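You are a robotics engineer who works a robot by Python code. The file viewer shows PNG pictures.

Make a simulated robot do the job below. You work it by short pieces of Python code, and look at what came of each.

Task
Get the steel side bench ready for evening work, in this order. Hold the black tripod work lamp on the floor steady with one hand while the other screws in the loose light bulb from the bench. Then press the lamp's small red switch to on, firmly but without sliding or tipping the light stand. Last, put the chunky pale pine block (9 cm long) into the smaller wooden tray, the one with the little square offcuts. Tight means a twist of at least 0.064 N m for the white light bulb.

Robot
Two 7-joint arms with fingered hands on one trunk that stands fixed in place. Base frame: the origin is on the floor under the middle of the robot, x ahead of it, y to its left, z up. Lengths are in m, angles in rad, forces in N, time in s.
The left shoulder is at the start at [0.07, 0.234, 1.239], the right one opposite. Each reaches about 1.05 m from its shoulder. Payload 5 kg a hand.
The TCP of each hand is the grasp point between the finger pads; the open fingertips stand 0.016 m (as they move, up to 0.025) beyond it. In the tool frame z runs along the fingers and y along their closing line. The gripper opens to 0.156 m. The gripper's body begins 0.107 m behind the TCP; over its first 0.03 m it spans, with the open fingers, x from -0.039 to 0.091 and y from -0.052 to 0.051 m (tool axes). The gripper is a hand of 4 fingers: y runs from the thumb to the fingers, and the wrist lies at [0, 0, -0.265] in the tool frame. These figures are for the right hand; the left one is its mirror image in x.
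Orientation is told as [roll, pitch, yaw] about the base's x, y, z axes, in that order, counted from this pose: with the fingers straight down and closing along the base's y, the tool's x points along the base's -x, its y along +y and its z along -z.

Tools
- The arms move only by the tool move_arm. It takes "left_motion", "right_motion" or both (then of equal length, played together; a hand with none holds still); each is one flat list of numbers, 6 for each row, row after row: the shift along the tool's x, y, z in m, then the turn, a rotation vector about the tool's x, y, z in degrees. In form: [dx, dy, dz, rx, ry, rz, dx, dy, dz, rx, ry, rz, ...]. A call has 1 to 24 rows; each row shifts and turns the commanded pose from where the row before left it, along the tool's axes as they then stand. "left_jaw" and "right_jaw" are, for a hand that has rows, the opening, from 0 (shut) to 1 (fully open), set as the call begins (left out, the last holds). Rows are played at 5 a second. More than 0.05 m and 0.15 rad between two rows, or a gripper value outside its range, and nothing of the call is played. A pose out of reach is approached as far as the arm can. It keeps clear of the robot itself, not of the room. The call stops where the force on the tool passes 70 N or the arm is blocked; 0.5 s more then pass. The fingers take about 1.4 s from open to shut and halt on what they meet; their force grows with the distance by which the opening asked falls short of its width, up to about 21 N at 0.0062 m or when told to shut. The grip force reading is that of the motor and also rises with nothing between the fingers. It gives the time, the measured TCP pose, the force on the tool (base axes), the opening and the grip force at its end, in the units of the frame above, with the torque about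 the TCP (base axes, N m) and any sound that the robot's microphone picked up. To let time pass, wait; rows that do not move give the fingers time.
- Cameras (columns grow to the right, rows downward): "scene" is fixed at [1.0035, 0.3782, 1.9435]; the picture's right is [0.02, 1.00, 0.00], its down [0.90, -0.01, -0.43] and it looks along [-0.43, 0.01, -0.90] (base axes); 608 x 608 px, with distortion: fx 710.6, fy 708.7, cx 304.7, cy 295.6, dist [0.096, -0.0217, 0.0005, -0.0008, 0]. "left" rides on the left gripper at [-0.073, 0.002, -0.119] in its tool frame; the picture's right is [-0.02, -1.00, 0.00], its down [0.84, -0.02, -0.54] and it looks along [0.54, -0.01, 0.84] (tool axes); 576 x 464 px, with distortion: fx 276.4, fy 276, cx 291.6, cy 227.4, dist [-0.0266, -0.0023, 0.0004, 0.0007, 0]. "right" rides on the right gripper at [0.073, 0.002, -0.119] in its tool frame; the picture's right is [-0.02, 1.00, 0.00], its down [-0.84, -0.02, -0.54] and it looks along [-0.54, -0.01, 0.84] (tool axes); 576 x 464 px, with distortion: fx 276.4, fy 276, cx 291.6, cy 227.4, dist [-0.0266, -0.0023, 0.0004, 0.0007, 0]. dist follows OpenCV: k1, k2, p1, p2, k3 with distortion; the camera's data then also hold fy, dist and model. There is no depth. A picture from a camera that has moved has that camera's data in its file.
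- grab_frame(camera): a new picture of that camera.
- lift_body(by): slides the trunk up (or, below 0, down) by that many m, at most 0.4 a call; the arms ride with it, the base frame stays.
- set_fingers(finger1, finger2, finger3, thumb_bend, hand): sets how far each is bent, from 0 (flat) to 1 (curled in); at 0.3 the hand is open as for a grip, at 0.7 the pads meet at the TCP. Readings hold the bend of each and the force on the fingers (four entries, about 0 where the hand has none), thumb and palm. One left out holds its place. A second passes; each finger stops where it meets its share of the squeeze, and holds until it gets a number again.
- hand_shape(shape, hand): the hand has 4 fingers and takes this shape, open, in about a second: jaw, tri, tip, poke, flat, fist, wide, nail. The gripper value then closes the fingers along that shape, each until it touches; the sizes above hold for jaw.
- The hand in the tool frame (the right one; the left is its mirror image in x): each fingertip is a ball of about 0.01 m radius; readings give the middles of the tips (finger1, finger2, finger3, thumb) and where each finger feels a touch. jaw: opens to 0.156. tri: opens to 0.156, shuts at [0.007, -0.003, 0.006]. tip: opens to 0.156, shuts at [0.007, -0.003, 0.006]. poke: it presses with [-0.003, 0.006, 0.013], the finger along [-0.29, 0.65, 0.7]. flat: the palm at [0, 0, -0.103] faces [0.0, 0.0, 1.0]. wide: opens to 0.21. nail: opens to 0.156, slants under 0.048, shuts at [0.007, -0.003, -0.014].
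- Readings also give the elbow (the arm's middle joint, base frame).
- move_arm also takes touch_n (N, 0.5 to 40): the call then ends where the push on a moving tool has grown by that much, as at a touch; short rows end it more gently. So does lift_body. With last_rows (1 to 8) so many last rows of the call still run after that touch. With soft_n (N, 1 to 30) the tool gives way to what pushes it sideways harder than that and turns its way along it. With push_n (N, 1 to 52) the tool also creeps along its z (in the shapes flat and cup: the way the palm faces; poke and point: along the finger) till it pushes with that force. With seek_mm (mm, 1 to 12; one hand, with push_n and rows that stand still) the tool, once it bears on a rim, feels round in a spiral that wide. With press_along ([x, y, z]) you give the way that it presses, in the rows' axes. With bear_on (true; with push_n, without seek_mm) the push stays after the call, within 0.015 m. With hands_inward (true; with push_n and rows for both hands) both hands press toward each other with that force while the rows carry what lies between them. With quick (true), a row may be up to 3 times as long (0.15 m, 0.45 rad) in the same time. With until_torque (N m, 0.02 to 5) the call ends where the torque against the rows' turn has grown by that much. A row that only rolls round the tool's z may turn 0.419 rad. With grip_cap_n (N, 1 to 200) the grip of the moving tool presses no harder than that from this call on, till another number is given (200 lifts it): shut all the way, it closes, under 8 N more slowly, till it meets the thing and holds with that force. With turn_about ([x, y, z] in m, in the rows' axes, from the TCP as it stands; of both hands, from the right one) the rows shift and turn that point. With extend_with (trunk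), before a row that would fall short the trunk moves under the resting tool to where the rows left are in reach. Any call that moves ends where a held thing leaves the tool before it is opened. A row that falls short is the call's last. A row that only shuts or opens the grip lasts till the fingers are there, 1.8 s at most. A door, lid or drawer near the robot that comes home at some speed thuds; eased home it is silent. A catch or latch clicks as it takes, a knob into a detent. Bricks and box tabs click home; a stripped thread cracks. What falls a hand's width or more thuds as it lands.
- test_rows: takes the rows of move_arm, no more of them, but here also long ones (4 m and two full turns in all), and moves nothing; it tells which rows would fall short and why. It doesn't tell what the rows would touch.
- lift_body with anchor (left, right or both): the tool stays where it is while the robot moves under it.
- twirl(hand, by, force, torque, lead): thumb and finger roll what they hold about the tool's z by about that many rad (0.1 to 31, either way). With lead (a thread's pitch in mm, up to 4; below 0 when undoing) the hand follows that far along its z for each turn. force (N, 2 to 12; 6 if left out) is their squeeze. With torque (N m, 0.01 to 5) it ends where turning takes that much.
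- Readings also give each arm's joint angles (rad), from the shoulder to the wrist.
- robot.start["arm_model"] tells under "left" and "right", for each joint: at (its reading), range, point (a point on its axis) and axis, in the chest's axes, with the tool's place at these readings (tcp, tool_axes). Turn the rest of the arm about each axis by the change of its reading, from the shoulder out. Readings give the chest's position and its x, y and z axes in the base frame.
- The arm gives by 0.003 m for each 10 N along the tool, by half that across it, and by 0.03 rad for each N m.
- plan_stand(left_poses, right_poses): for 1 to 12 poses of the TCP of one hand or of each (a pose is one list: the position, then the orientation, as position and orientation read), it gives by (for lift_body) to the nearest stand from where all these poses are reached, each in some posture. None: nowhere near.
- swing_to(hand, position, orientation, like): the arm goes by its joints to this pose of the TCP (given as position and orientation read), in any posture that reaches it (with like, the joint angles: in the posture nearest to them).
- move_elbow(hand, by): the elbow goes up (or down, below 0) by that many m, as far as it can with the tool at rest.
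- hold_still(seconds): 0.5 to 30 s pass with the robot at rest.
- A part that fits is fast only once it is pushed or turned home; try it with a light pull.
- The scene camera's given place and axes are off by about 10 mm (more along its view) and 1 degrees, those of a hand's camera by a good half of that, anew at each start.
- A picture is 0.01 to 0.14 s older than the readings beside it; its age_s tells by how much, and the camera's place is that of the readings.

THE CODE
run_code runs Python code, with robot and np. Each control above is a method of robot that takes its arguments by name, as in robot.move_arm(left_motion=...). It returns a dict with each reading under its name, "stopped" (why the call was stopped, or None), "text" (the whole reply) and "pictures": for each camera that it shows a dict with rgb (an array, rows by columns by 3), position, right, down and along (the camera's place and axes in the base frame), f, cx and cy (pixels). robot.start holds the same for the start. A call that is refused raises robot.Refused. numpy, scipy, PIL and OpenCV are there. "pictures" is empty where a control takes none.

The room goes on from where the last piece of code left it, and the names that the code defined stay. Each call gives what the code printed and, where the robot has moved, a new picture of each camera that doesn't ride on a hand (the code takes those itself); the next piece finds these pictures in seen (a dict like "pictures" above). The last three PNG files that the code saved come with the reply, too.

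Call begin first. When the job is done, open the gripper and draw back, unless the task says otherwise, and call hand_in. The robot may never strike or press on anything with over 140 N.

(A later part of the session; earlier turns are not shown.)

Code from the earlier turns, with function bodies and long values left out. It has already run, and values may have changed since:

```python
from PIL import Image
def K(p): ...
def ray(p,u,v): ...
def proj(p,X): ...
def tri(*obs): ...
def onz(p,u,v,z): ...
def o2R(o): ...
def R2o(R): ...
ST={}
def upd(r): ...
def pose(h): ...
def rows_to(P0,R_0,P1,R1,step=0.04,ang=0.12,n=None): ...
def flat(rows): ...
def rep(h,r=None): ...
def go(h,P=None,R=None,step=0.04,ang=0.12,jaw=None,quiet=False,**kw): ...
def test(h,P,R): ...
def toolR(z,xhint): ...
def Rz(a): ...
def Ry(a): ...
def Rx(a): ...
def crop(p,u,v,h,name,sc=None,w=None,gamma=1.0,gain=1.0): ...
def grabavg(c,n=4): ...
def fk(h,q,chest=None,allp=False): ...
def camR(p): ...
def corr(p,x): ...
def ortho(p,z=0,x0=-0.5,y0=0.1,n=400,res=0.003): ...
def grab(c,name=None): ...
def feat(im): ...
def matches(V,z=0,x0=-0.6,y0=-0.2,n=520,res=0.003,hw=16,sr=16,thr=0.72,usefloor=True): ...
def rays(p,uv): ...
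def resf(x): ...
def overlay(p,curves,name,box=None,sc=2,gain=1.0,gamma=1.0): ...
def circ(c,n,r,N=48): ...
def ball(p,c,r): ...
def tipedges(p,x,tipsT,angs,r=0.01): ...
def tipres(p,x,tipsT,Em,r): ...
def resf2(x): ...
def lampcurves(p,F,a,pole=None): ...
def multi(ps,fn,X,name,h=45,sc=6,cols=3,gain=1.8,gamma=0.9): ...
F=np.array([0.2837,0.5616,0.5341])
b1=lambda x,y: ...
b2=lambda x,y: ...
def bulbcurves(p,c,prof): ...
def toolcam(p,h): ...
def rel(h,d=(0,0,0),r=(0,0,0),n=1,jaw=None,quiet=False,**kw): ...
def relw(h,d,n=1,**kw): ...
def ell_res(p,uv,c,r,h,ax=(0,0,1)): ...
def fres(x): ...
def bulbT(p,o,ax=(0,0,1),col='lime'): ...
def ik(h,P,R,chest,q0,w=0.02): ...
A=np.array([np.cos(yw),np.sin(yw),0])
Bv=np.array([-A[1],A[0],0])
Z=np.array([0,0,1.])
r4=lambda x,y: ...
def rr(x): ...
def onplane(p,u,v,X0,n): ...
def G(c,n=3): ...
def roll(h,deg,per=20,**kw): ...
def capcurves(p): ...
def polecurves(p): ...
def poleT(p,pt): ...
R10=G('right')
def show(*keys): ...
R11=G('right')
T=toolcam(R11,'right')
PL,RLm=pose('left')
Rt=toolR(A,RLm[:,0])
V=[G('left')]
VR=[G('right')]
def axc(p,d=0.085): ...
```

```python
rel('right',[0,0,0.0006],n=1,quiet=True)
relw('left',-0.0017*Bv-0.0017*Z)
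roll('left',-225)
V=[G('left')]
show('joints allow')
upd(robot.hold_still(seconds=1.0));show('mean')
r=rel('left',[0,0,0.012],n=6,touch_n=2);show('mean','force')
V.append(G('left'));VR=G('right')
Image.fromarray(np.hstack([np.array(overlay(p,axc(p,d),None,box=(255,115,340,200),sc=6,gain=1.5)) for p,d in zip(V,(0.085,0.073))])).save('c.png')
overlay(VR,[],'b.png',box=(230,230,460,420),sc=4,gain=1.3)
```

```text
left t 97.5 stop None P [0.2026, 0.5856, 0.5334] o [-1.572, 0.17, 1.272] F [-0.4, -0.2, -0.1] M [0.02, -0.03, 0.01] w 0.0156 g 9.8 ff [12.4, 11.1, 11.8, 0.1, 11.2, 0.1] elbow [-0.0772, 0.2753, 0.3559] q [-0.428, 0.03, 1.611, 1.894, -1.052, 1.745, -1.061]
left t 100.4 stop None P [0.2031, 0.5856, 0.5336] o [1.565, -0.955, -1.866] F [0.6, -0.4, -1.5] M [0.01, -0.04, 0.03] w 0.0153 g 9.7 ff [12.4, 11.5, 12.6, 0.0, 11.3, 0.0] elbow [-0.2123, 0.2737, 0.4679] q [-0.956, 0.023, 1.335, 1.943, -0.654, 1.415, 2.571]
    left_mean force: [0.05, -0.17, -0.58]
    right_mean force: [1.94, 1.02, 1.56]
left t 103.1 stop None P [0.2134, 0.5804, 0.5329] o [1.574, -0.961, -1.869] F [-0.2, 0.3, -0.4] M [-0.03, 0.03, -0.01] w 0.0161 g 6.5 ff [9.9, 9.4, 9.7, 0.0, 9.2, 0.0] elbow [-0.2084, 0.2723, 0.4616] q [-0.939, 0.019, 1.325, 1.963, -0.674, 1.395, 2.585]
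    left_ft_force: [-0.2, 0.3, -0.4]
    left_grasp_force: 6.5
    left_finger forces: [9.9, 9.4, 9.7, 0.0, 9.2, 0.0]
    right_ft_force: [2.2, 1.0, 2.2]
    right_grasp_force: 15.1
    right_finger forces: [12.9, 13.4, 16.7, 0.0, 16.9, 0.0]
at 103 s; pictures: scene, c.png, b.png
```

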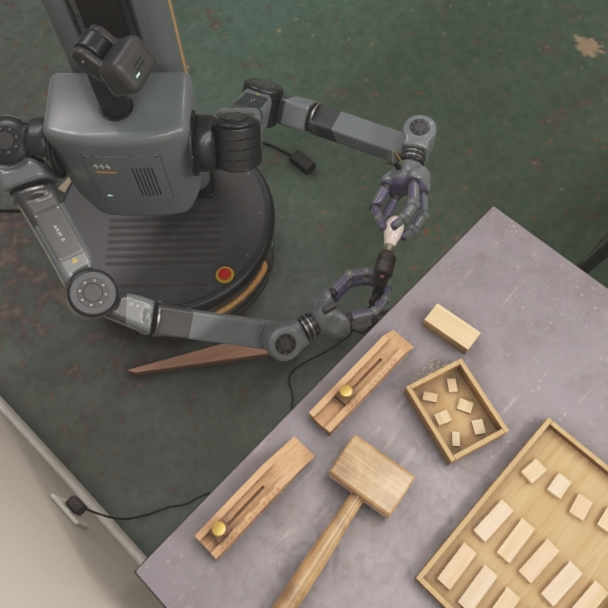

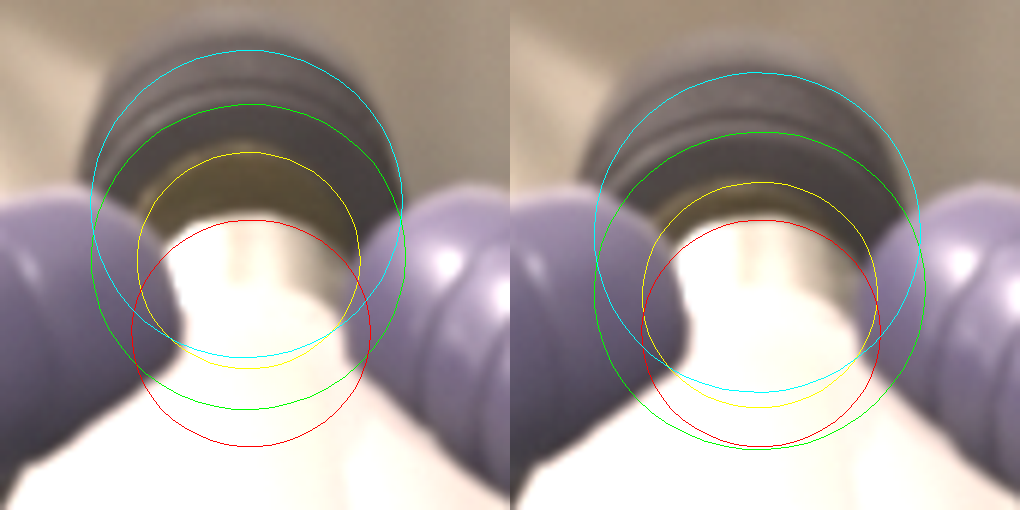

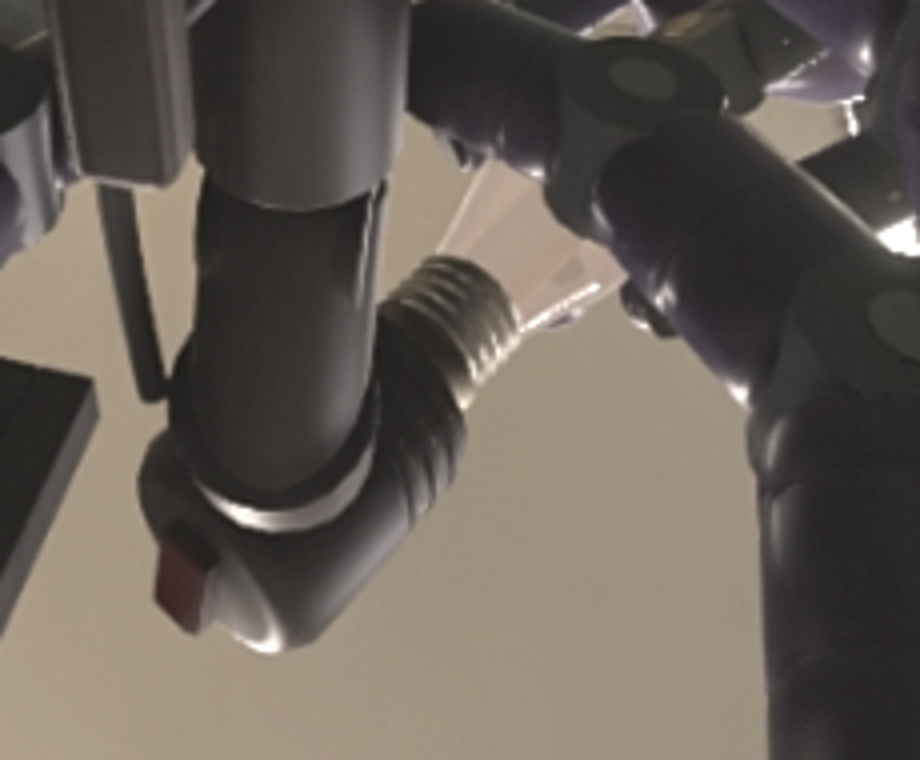

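```python
def depth():
    P,R=pose('left');return round(float((F-P)@A),4)
def lf():
    P,R=pose('left');t=ST['text']
    print('   d',depth(),'Ftool',(R.T@np.array(ST.get('left_mean force',ST['left_ft_force']) if 'mean force' in t else ST['left_ft_force'])).round(2),'Mtool',(R.T@np.array(ST['left_moment'])).round(3),'right F',ST['right_ft_force'],'ff',ST['left_finger forces'],'stop',ST['stopped'])
rel('left',[0,0.0013,0]);lf()
V=[G('left')]
r=rel('left',[0,0,0.012],n=8,touch_n=2.5);lf();print(r['text'][:300])
V.append(G('left'));VR=G('right')
Image.fromarray(np.hstack([np.array(overlay(p,axc(p,d),None,box=(255,115,340,200),sc=6,gain=1.2)) for p,d in zip(V,(0.073,depth()))])).save('c.png')
overlay(VR,[],'b.png',box=(230,230,460,420),sc=4,gain=1.3)
```

```text
left t 103.8 stop None P [0.2136, 0.5822, 0.5337] o [1.574, -0.96, -1.87] F [0.7, -0.1, -0.2] M [-0.01, 0.02, -0.01] w 0.0161 g 7.1 ff [10.0, 9.3, 9.8, 0.1, 9.2, 0.0] elbow [-0.2095, 0.2754, 0.4652] q [-0.941, 0.026, 1.326, 1.958, -0.67, 1.395, 2.587]
   d 0.0731 Ftool [ 0.23 -0.03  0.7 ] Mtool [ 0.017  0.008 -0.015] right F [2.1, 1.3, 1.5] ff [10.0, 9.3, 9.8, 0.1, 9.2, 0.0] stop None
left t 105.9 stop None P [0.2256, 0.5782, 0.5335] o [1.573, -0.96, -1.871] F [-0.7, -0.7, 0.2] M [-0.02, 0.02, -0.01] w 0.0162 g 7.6 ff [9.9, 9.3, 9.7, 0.0, 9.2, 0.0] elbow [-0.2071, 0.2739, 0.4607] q [-0.935, 0.03, 1.311, 1.976, -0.681, 1.368, 2.592]
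   d 0.0604 Ftool [-0.67 -0.6  -0.46] Mtool [ 0.016  0.005 -0.025] right F [2.5, 0.7, 2.3] ff [9.9, 9.3, 9.7, 0.0, 9.2, 0.0] stop None
time_s: 105.9
left_position: [0.2256, 0.5782, 0.5335]
left_orientation: [1.573, -0.96, -1.871]
left_ft_force: [-0.7, -0.7, 0.2]
left_moment: [-0.02, 0.02, -0.01]
left_grip_width: 0.0162
left_grasp_force: 7.6
left_shape: jaw
left_bend: [0.67, 0.67, 0.68, 0.66]
left_finger forces: [9.9, 9.3, 9.7, 0.0,
at 106 s; pictures: scene, c.png, b.png
```

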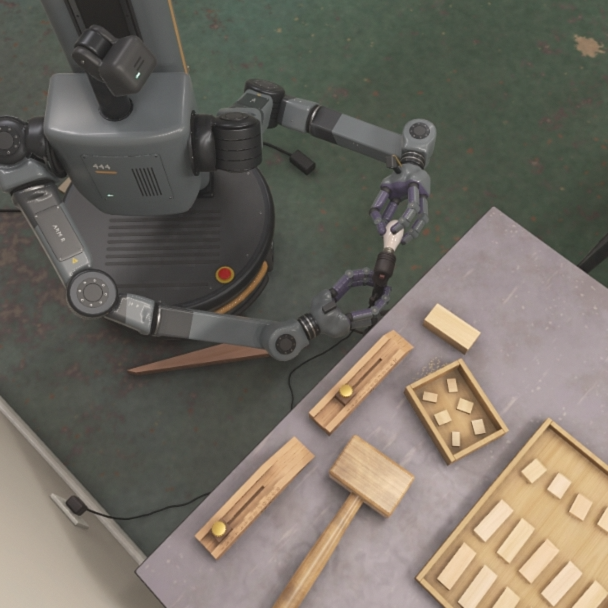

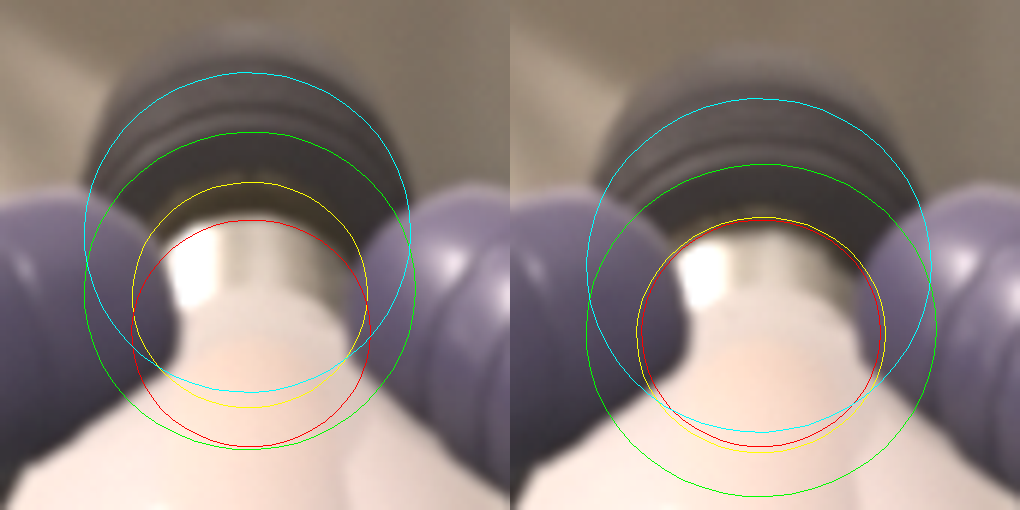

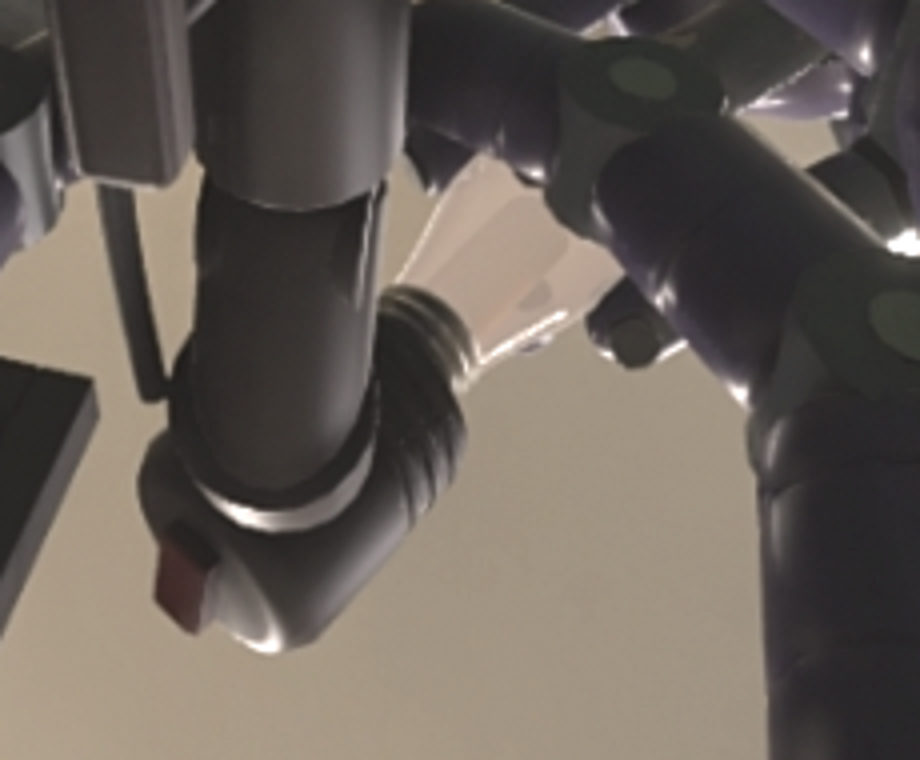

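```python
r=rel('left',[0,0,0.014],n=14,touch_n=2.5);lf();print(r['text'][:200])
upd(robot.hold_still(seconds=1.0));lf();show('mean','left_touch','left_fingertips')
V=[G('left')];VR=G('right')
Image.fromarray(np.hstack([np.array(overlay(p,axc(p,depth()),None,box=(235,115,360,290),sc=5,gain=1.0)) for p in V])).save('c.png')
overlay(VR,[],'b.png',box=(230,230,460,420),sc=4,gain=1.3)
```

```text
left t 108.5 stop stopped in row 10 (left hand): the force on the tool changed by as much as was asked; the commanded pose now lies on the row's line, as far along as the tool got P [0.2325, 0.5757, 0.5355] o [1.574, -0.96, -1.872] F [-0.2, 0.4, -1.0] M [0.03, -0.01, -0.02] w 0.0148 g 9.0 ff [11.4, 11.2, 10.5, 0.0, 10.4, 0.0] elbow [-0.2059, 0.276, 0.4605] q [-0.934, 0.033, 1.302, 1.988, -0.686, 1.351, 2.595]
   d 0.0531 Ftool [ 1.   -0.31 -0.31] Mtool [ 0.016 -0.012  0.032] right F [1.2, -0.5, 1.1] ff [11.4, 11.2, 10.5, 0.0, 10.4, 0.0] stop stopped in row 10 (left hand): the force on the tool changed by as much as was asked; the commanded pose now lies on the row's line, as far along as the tool got
time_s: 108.5
left_position: [0.2325, 0.5757, 0.5355]
left_orientation: [1.574, -0.96, -1.872]
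left_ft_force: [-0.2, 0.4, -1.0]
left_moment: [0.03, -0.01, -0.02]
left_grip_width: 0.0148
left_grasp_for
   d 0.0531 Ftool [ 0.32 -0.5   0.07] Mtool [ 0.028 -0.012  0.019] right F [0.8, 0.1, 0.7] ff [11.5, 11.0, 10.5, 0.0, 10.4, 0.0] stop None
    left_mean force: [0.0, -0.24, -0.55]
    left_fingertips: [[-0.022, 0.0163, 0.0045], [0.0218, 0.015, 0.0059], [0.0217, -0.0147, 0.0062], [-0.0228, -0.0147, 0.0065]]
    left_touch: [[-0.017, 0.012, 0.0049], [0.0169, 0.0115, 0.0051], [0.0167, -0.0116, 0.0037], [-0.0175, -0.0107, 0.0057]]
    right_mean force: [0.72, -0.2, 1.49]
at 110 s; pictures: scene, c.png, b.png
```

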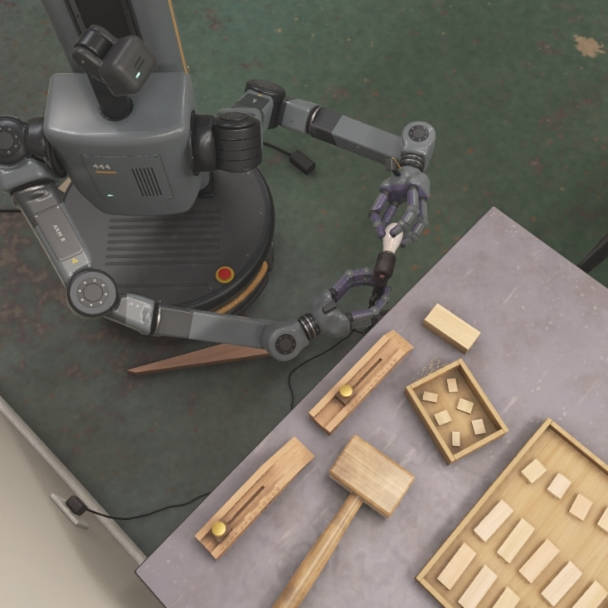

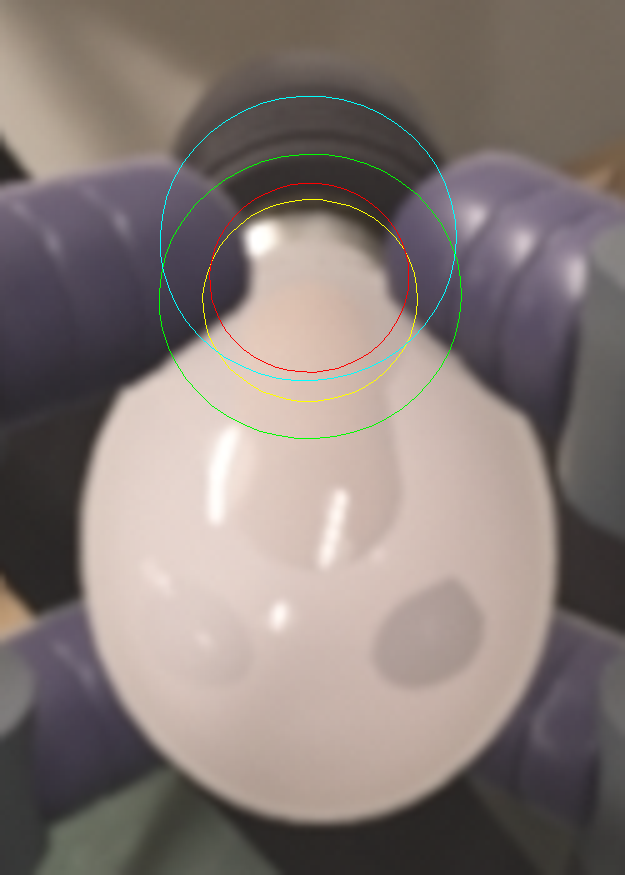

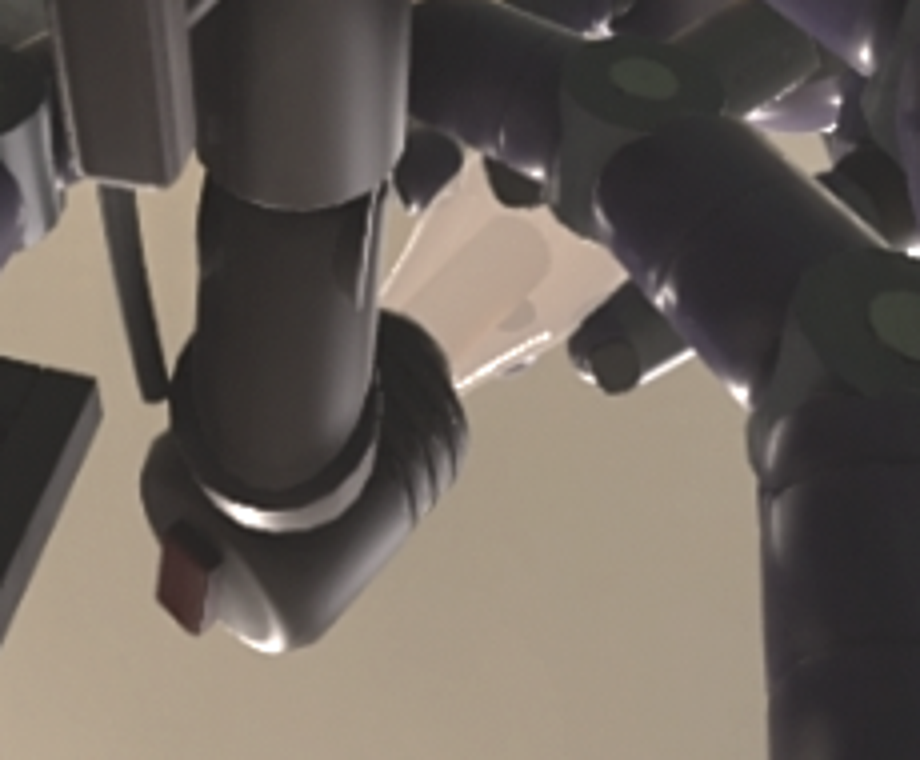

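```python
def torque(n=12):
    Ms=[];Fs=[];MR=[];FR=[]
    for i in range(n):
        upd(robot.hold_still(seconds=0.5));R=pose('left')[1]
        Ms.append(R.T@np.array(ST['left_moment']));Fs.append(R.T@np.array(ST['left_mean force']));MR.append(ST['right_moment']);FR.append(ST['right_mean force'])
    Ms=np.array(Ms);print('   Mtool',Ms.mean(0).round(3),'+-',(Ms.std(0)/np.sqrt(n)).round(3),'Ftool',np.mean(Fs,0).round(2),'right F',np.mean(FR,0).round(2),'M',np.mean(MR,0).round(3),'d',depth());return Ms.mean(0)
torque()
r=rel('left',n=4,push_n=3);lf()
r=rel('left',r=(0,0,96),n=12,push_n=3,until_torque=0.08);lf();print(r['text'])
torque(8)
```

```text
Mtool [-0.003 -0.004 -0.001] +- [0.005 0.007 0.004] Ftool [ 0.23 -0.13 -0.04] right F [0.3  0.01 1.38] M [-0.021  0.102 -0.02 ] d 0.0531
left t 116.9 stop None P [0.2347, 0.5753, 0.5346] o [1.574, -0.959, -1.87] F [-2.4, -0.7, 1.2] M [0.0, -0.01, -0.02] w 0.0158 g 10.4 ff [13.7, 12.4, 13.4, 0.0, 13.9, 0.0] elbow [-0.2051, 0.2789, 0.4621] q [-0.932, 0.035, 1.299, 1.991, -0.688, 1.346, 2.595]
   d 0.0509 Ftool [-1.33 -1.07 -1.32] Mtool [ 0.011 -0.019  0.003] right F [1.0, 1.6, 1.1] ff [13.7, 12.4, 13.4, 0.0, 13.9, 0.0] stop None
left t 119.8 stop None P [0.237, 0.575, 0.5347] o [1.572, 0.716, -1.867] F [-2.5, -1.5, -1.8] M [0.02, -0.01, 0.02] w 0.0158 g 9.8 ff [14.1, 12.9, 13.2, 0.0, 14.2, 0.0] elbow [-0.1252, 0.2701, 0.3817] q [-0.593, 0.01, 1.463, 1.96, -0.96, 1.552, 1.126]
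   d 0.0486 Ftool [-2.81  0.07 -1.95] Mtool [0.01  0.018 0.022] right F [0.3, 2.3, 1.6] ff [14.1, 12.9, 13.2, 0.0, 14.2, 0.0] stop None
time_s: 119.8
left_position: [0.237, 0.575, 0.5347]
left_orientation: [1.572, 0.716, -1.867]
left_ft_force: [-2.5, -1.5, -1.8]
left_moment: [0.02, -0.01, 0.02]
left_grip_width: 0.0158
left_grasp_force: 9.8
left_shape: jaw
left_bend: [0.67, 0.67, 0.68, 0.66]
left_finger forces: [14.1, 12.9, 13.2, 0.0, 14.2, 0.0]
left_fingertips: [[-0.0217, 0.0145, 0.0054], [0.0226, 0.0156, 0.0054], [0.0217, -0.0147, 0.0062], [-0.0219, -0.0148, 0.0051]]
left_touch: [[-0.0174, 0.0121, 0.0045], [0.0164, 0.0119, 0.0039], [0.0167, -0.0111, 0.0033], [-0.0167, -0.0106, 0.0045]]
left_joint angles: [-0.593, 0.01, 1.463, 1.96, -0.96, 1.552, 1.126]
left_elbow: [-0.1252, 0.2701, 0.3817]
right_position: [0.3089, 0.5504, 0.4215]
right_orientation: [1.56, -1.562, 0.521]
right_ft_force: [0.3, 2.3, 1.6]
right_moment: [-0.02, 0.12, -0.1]
right_grip_width: 0.0227
right_grasp_force: 15.1
right_shape: jaw
right_bend: [0.64, 0.64, 0.64, 0.65]
right_finger forces: [13.0, 14.3, 16.2, 0.0, 17.3, 0.1]
right_fingertips: [[0.0215, 0.0212, 0.0066], [-0.0228, 0.0212, 0.0059], [-0.0216, -0.0214, 0.006], [0.0217, -0.0168, 0.0048]]
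right_touch: [[0.0254, 0.0146, 0.0048], [-0.0228, 0.0156, 0.0054], [-0.0212, -0.0142, 0.0053], [0.022, -0.012, 0.0039]]
right_joint angles: [1.117, -0.33, -1.922, 1.068, 0.222, 0.646, -0.618]
right_elbow: [0.3591, -0.0891, 0.5245]
left joints allow a turn about the tool's z of: [4.189, -2.269]
trunk travel left (down, up): [-0.062, 0.878]
chest position: [0.0007, 0.0001, 0.6764]
chest axes: [[1.0, 0.0, 0.0001], [0.0, 1.0, -0.0003], [-0.0001, 0.0003, 1.0]]
   Mtool [-0.011  0.016 -0.007] +- [0.006 0.009 0.007] Ftool [-2.63 -0.03 -2.2 ] right F [0.48 1.7  1.62] M [-0.02   0.115 -0.06 ] d 0.0486
at 124 s; pictures: scene
```

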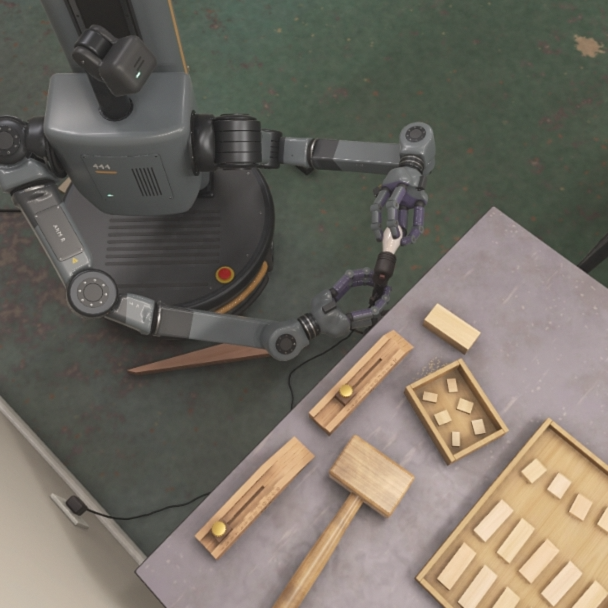

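```python
rel('left',[-0.0006,0,0],quiet=True);torque(3)
r=rel('left',r=(0,0,104),n=13,push_n=3,until_torque=0.08);lf();torque(4)
if not r['stopped']:
    r=rel('left',r=(0,0,104),n=13,push_n=3,until_torque=0.08);lf();show('allow');torque(4)
VR=G('right');overlay(VR,[],'b.png',box=(230,230,460,420),sc=4,gain=1.3)
p=G('left');overlay(p,axc(p,depth()),'c.png',box=(235,115,360,290),sc=5,gain=1.0)
```

```text
Mtool [-0.     0.009  0.002] +- [0.006 0.008 0.001] Ftool [ 1.38  0.13 -2.49] right F [1.35 1.09 1.89] M [-0.017  0.137 -0.063] d 0.0481
left t 129.2 stop None P [0.2372, 0.5741, 0.5355] o [-1.573, 0.609, 1.277] F [-2.6, -0.2, 0.2] M [0.03, 0.04, -0.01] w 0.016 g 9.5 ff [13.0, 13.9, 13.6, 0.0, 14.4, 0.0] elbow [-0.0414, 0.2743, 0.3422] q [-0.312, 0.019, 1.599, 1.948, -1.159, 1.747, -0.571]
   d 0.0481 Ftool [ 0.89  0.37 -2.43] Mtool [-0.044 -0.019  0.017] right F [0.4, 1.4, 1.9] ff [13.0, 13.9, 13.6, 0.0, 14.4, 0.0] stop None
   Mtool [ 0.007  0.002 -0.003] +- [0.012 0.009 0.001] Ftool [ 0.66 -0.57 -3.02] right F [0.93 1.23 1.71] M [-0.017  0.122 -0.058] d 0.048
left t 134.4 stop None P [0.2379, 0.5747, 0.5355] o [-1.578, -1.207, 1.283] F [-0.9, 0.1, 1.4] M [-0.02, -0.04, 0.0] w 0.0163 g 10.2 ff [13.8, 12.7, 12.7, 0.1, 12.3, 0.1] elbow [0.0275, 0.2831, 0.3303] q [-0.117, 0.044, 1.689, 1.939, -1.292, 1.901, -2.328]
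   d 0.0476 Ftool [-1.25 -0.65 -0.89] Mtool [ 0.016 -0.041 -0.008] right F [0.0, 1.3, 1.0] ff [13.8, 12.7, 12.7, 0.1, 12.3, 0.1] stop None
    left joints allow a turn about the tool's z of: [0.698, -5.76]
   Mtool [ 0.003 -0.021 -0.007] +- [0.007 0.014 0.008] Ftool [-1.76  0.28 -2.06] right F [0.75 1.33 1.8 ] M [-0.035  0.112 -0.05 ] d 0.0473
at 136 s; pictures: scene, b.png, c.png
```

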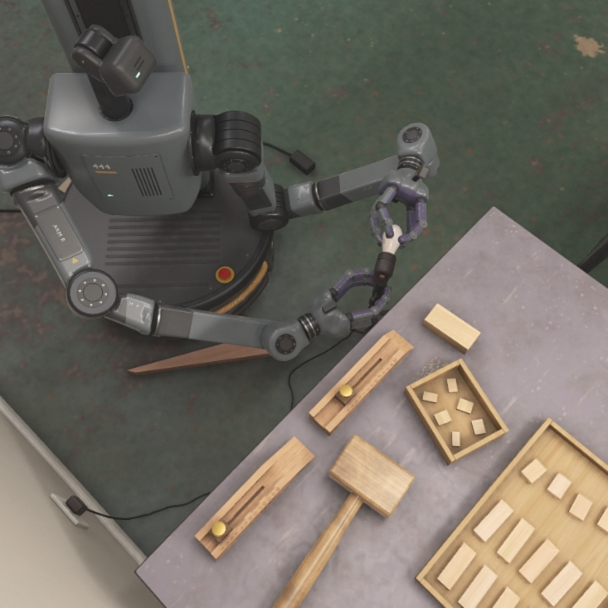

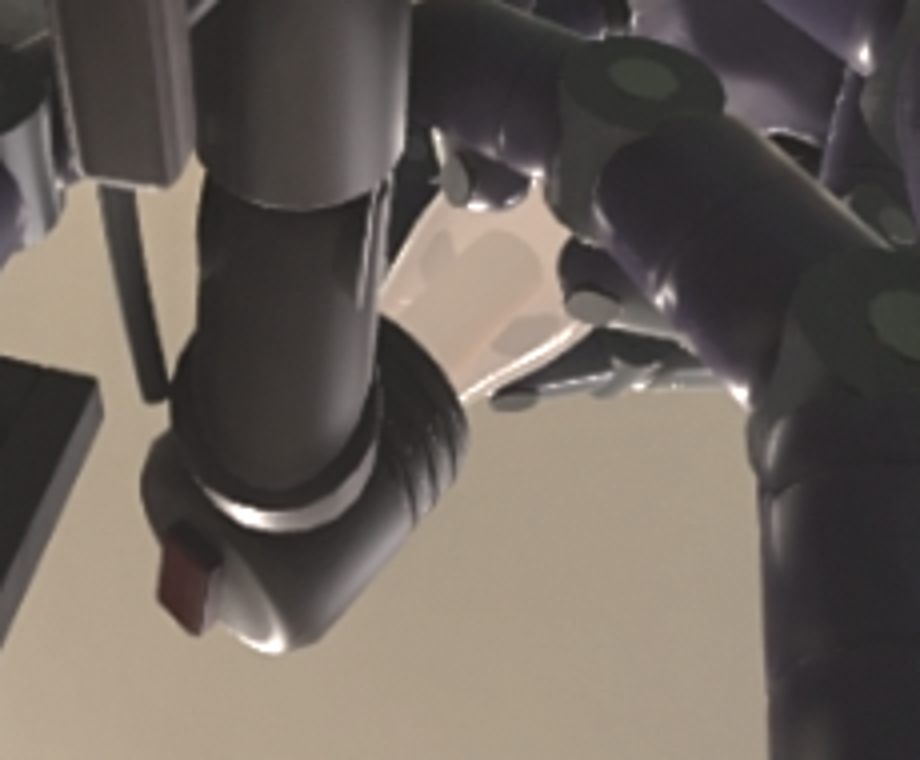

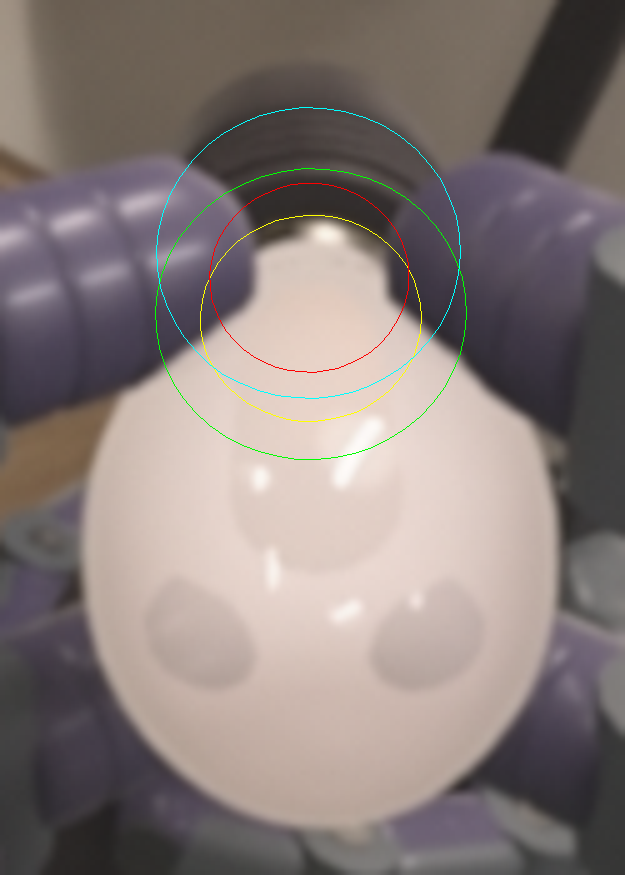

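```python
rel('left',[0,0,-0.001],quiet=True);torque(2)
rel('left',[0,0,-0.001],quiet=True);torque(2)
rel('left',[0,0,-0.0007],quiet=True);torque(2)
```

```text
Mtool [-0.01   0.013  0.   ] +- [0.016 0.011 0.008] Ftool [-0.68 -0.28 -0.41] right F [0.59 1.56 1.4 ] M [-0.04  0.14 -0.04] d 0.0477
   Mtool [ 0.031 -0.039 -0.001] +- [0.01  0.017 0.005] Ftool [-3.58 -1.42  2.32] right F [-0.36  1.79  1.29] M [-0.04   0.14  -0.075] d 0.0479
   Mtool [-0.005 -0.014  0.014] +- [0.012 0.011 0.012] Ftool [-1.12 -0.31  2.61] right F [-1.    1.19  1.78] M [-0.03   0.11  -0.035] d 0.0481
at 142 s; pictures: scene
```

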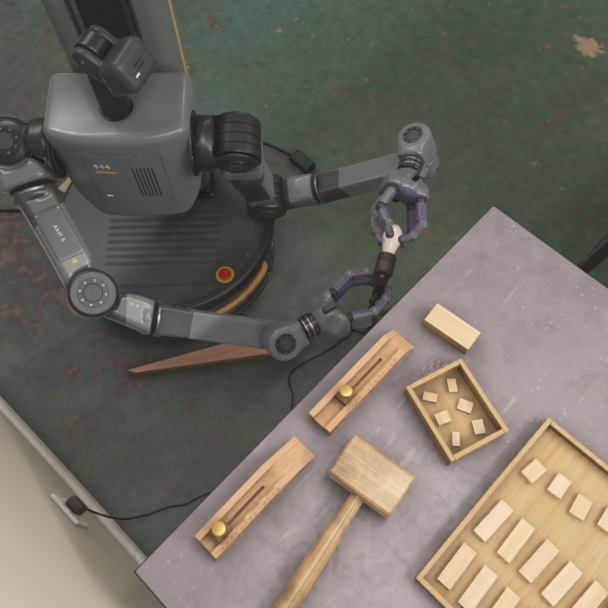

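```python
rel('left',[0,0,0.0015],quiet=True);torque(2)
def regrip(back):
    rel('left',jaw=0.36,n=4,quiet=True);print('open',ST['left_grip_width'],ST['left_finger forces'])
    roll('left',-back,per=20);lf()
    p=G('left');T=toolcam(p,'left')
    overlay(T,bulbT(T,[0,0,0.002])+[(ball(T,t,0.01),'cyan') for t in ST['left_fingertips']],'a.png',box=(170,110,430,300),sc=4)
regrip(290)
```

```text
Mtool [-0.02  -0.031 -0.004] +- [0.001 0.002 0.007] Ftool [-2.8   1.99  0.63] right F [-0.05  1.19  1.83] M [-0.02   0.115 -0.04 ] d 0.0477
open 0.0557 [0.0, 0.0, 0.0, 0.0, 0.0, 0.0]
left t 148.6 stop None P [0.2369, 0.5727, 0.5349] o [1.572, -0.716, -1.868] F [1.0, 0.1, -0.4] M [-0.02, 0.02, 0.0] w 0.0557 g 0.1 ff [0.0, 0.0, 0.0, 0.0, 0.1, 0.1] elbow [-0.2063, 0.2782, 0.4633] q [-0.935, 0.033, 1.292, 1.998, -0.688, 1.339, 2.351]
   d 0.048 Ftool [ 0.56 -0.05  0.93] Mtool [ 0.01   0.009 -0.025] right F [0.8, 0.9, 1.1] ff [0.0, 0.0, 0.0, 0.0, 0.1, 0.1] stop None
at 149 s; pictures: scene, a.png
```

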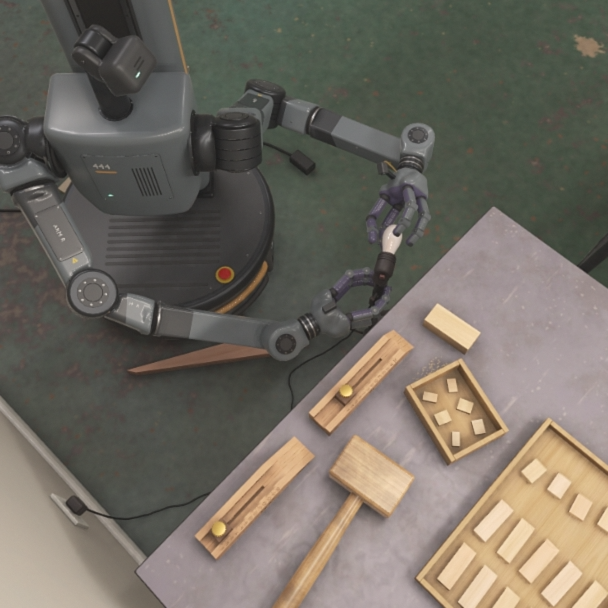

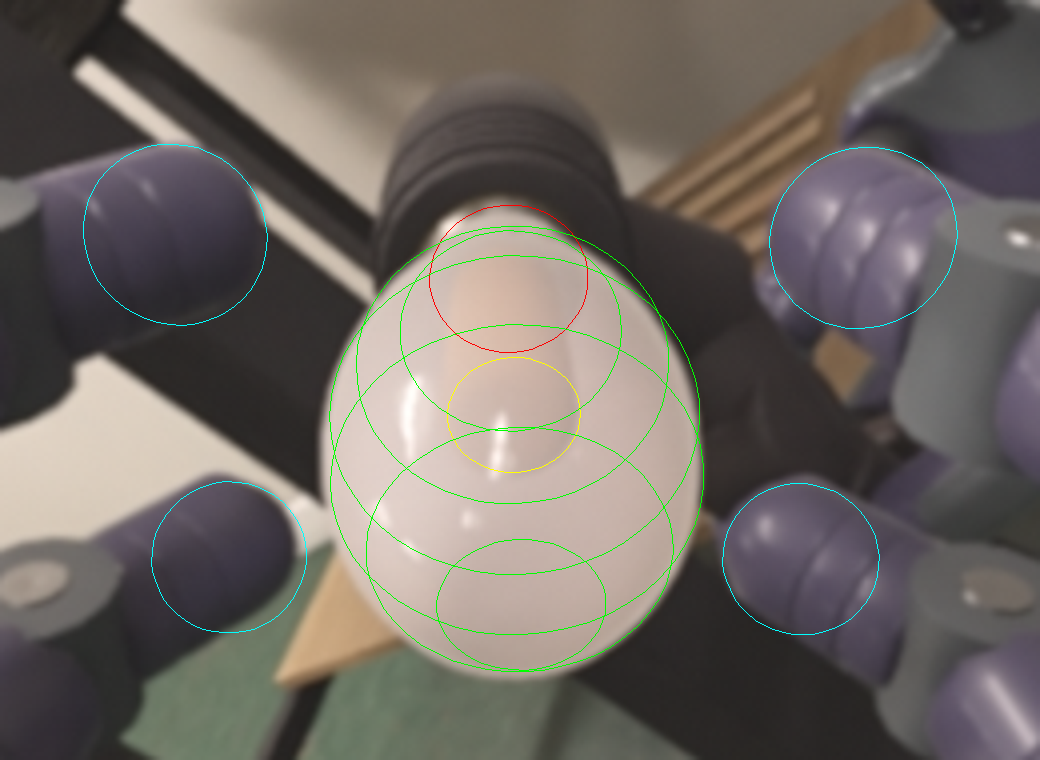

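```python
rel('left',[0,0.0005,0],quiet=True)
rel('left',jaw=0.0,n=4,grip_cap_n=5);torque(3)
turned=304
for k in range(3):
    r=rel('left',r=(0,0,96),n=24,push_n=2,until_torque=0.06);lf();m=torque(4)
    if r['stopped'] or abs(m[2])>0.04: break
p=G('left');overlay(p,axc(p,depth()),'c.png',box=(235,115,360,290),sc=5,gain=1.0)
```

```text
left t 151.2 stop None P [0.2385, 0.5736, 0.5338] o [1.574, -0.714, -1.87] F [0.9, -0.3, 1.4] M [0.0, 0.03, -0.06] w 0.0143 g 5.3 ff [4.5, 4.4, 3.4, 0.0, 4.5, 0.1] elbow [-0.1982, 0.277, 0.4516] q [-0.906, 0.031, 1.306, 1.993, -0.712, 1.353, 2.367]
   Mtool [-0.001 -0.023 -0.016] +- [0.004 0.005 0.013] Ftool [-1.07  1.38  1.75] right F [-0.12  1.54  1.96] M [-0.017  0.147 -0.05 ] d 0.0468
left t 157.9 stop None P [0.2396, 0.5735, 0.535] o [1.569, 0.96, -1.874] F [0.0, -0.1, 1.1] M [-0.03, -0.01, 0.01] w 0.0142 g 4.8 ff [5.5, 5.7, 4.6, 0.1, 4.9, 0.1] elbow [-0.1175, 0.2703, 0.3805] q [-0.572, 0.012, 1.464, 1.962, -0.979, 1.56, 0.89]
   d 0.0457 Ftool [0.85 0.71 0.03] Mtool [-0.002  0.021 -0.026] right F [-0.2, 1.9, 1.7] ff [5.5, 5.7, 4.6, 0.1, 4.9, 0.1] stop None
   Mtool [-0.02   0.011 -0.03 ] +- [0.003 0.005 0.006] Ftool [ 0.46  1.02 -0.76] right F [-0.07  1.64  1.81] M [-0.038  0.148 -0.053] d 0.0458
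left t 165.2 stop None P [0.2419, 0.5728, 0.5339] o [-1.572, 0.501, 1.274] F [-2.8, 0.4, 1.4] M [0.02, 0.01, -0.05] w 0.0146 g 4.6 ff [5.2, 5.4, 5.3, 0.1, 4.3, 0.0] elbow [-0.0375, 0.2727, 0.3435] q [-0.314, 0.017, 1.588, 1.951, -1.162, 1.74, -0.681]
   d 0.0432 Ftool [ 1.06 -1.02 -2.79] Mtool [-0.038  0.036  0.016] right F [0.7, 1.1, 1.6] ff [5.2, 5.4, 5.3, 0.1, 4.3, 0.0] stop None
   Mtool [ 0.019 -0.029 -0.01 ] +- [0.011 0.007 0.008] Ftool [ 1.47 -0.37 -3.01] right F [0.6  1.5  2.19] M [-0.025  0.145 -0.073] d 0.0433
left t 169.9 stop stopped in row 10 (left hand): the torque grew by the amount asked; the commanded pose is now the measured one P [0.2421, 0.573, 0.5338] o [-1.574, -0.128, 1.277] F [-0.1, -0.3, 0.2] M [-0.03, 0.01, -0.02] w 0.0131 g 5.2 ff [5.6, 6.3, 4.9, 0.0, 5.7, 0.0] elbow [-0.0141, 0.2724, 0.3381] q [-0.237, 0.023, 1.625, 1.95, -1.213, 1.796, -1.29]
   d 0.0431 Ftool [ 0.29 -0.24 -0.01] Mtool [ 0.002  0.02  -0.032] right F [-0.2, -0.3, 2.4] ff [5.6, 6.3, 4.9, 0.0, 5.7, 0.0] stop stopped in row 10 (left hand): the torque grew by the amount asked; the commanded pose is now the measured one
   Mtool [-0.007 -0.035 -0.053] +- [0.008 0.002 0.015] Ftool [ 0.33 -0.7  -0.47] right F [-0.08  0.23  1.3 ] M [-0.035  0.118 -0.048] d 0.0431
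at 172 s; pictures: scene, c.png
```

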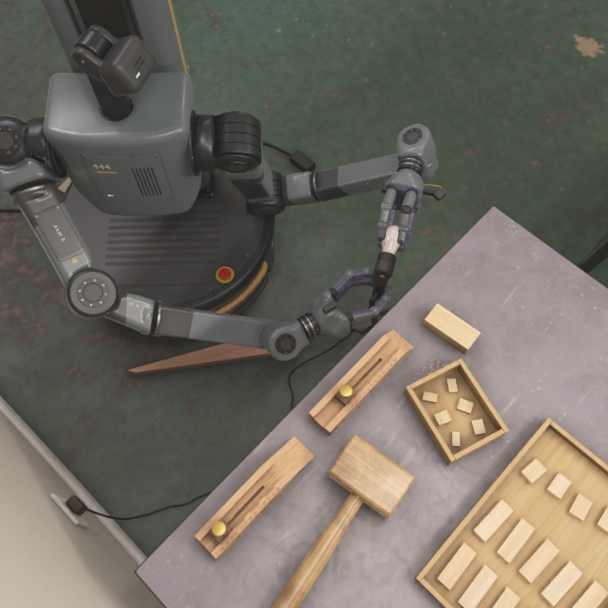

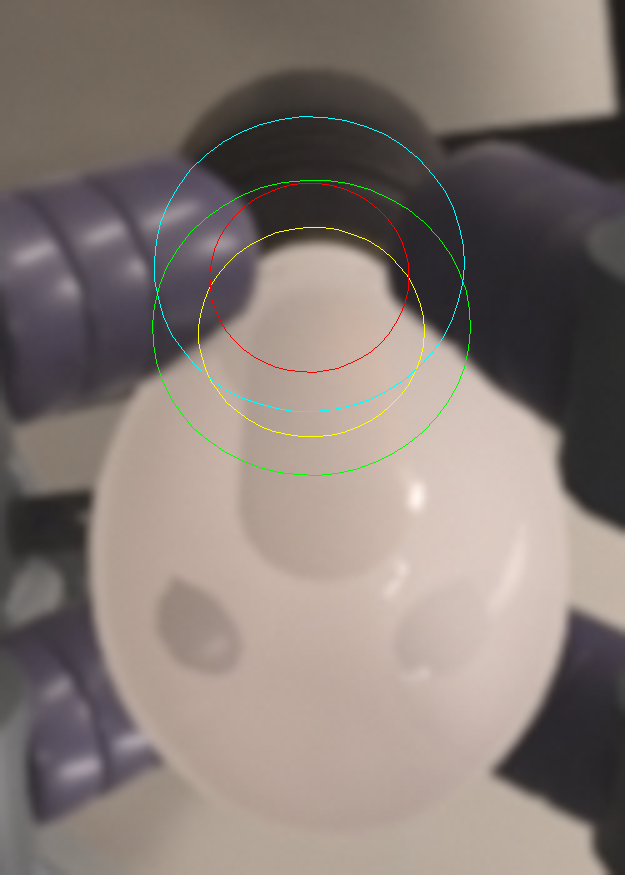

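```python
m=torque(10)
for k in range(6):
    if -m[2]>0.09: break
    r=rel('left',r=(0,0,2),n=2,quiet=True);print(k,ST['stopped'],ST['left_joint angles'][6],ST['left_finger forces'],ST['left_fingertips'],[l for l in r['text'].split('\n') if 'sound' in l or 'hear' in l]);m=torque(10)
```

```text
Mtool [ 0.023 -0.022 -0.047] +- [0.006 0.008 0.004] Ftool [ 0.19 -0.76 -0.38] right F [-0.24  0.03  1.17] M [-0.022  0.097 -0.051] d 0.0431
0 None -1.332 [5.5, 7.3, 4.5, 0.0, 5.8, 0.0] [[-0.0222, 0.0157, 0.0055], [0.0221, 0.0171, 0.0064], [0.0225, -0.0171, 0.0065], [-0.0234, -0.0147, 0.0057]] []
   Mtool [-0.031 -0.017 -0.108] +- [0.004 0.007 0.007] Ftool [ 0.96 -0.1   0.14] right F [-0.42  0.01  1.75] M [-0.025  0.108 -0.045] d 0.0431
at 183 s; pictures: scene
```

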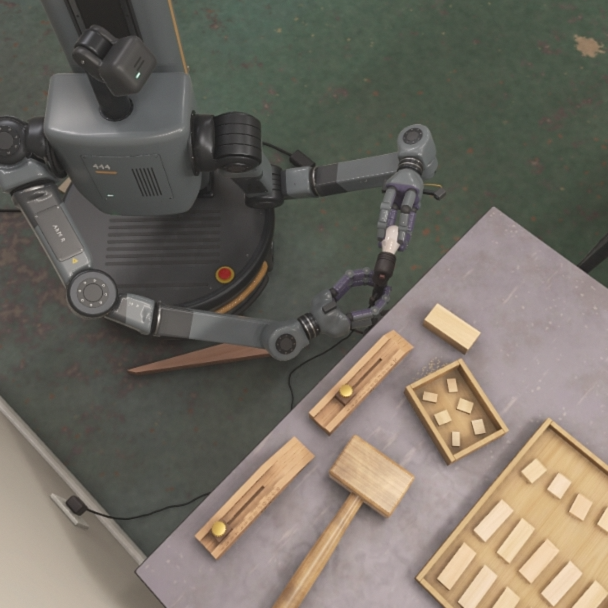

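```python
m1=torque(10)
rel('left',jaw=0.45,n=5);m0=torque(10);print('twist',m1[2]-m0[2])
p=G('left');overlay(p,[],'c.png',box=(200,90,400,300),sc=4,gain=1.2)
rel('left',[0,0,-0.09],n=5,touch_n=3)
VR=G('right');overlay(VR,[],'b.png',box=(230,230,460,420),sc=4,gain=1.3)
```

```text
Mtool [-0.006 -0.022 -0.12 ] +- [0.007 0.007 0.004] Ftool [ 0.92 -0.22  0.  ] right F [-0.25 -0.25  1.76] M [-0.024  0.107 -0.046] d 0.0431
left t 189.6 stop None P [0.242, 0.5734, 0.5358] o [-1.574, -0.162, 1.277] F [-0.6, -0.2, 0.2] M [0.01, -0.03, -0.01] w 0.0706 g 0.1 ff [0.0, 0.0, 0.0, 0.0, 0.0, 0.1] elbow [-0.0353, 0.2752, 0.3405] q [-0.293, 0.019, 1.599, 1.951, -1.175, 1.752, -1.333]
   Mtool [-0.002  0.003  0.004] +- [0.005 0.007 0.006] Ftool [-0.1   0.02 -0.02] right F [-0.19  0.11  1.46] M [-0.032  0.104 -0.052] d 0.0433
twist -0.12330866780021288
left t 198.7 stop None P [0.1561, 0.5996, 0.5334] o [-1.574, -0.162, 1.277] F [0.4, -0.1, -0.2] M [0.05, -0.03, 0.0] w 0.0706 g 0.1 ff [0.0, 0.1, 0.0, 0.1, 0.0, 0.0] elbow [-0.1191, 0.2763, 0.3771] q [-0.564, 0.037, 1.628, 1.82, -0.934, 1.749, -1.454]
at 199 s; pictures: scene, c.png, b.png
```

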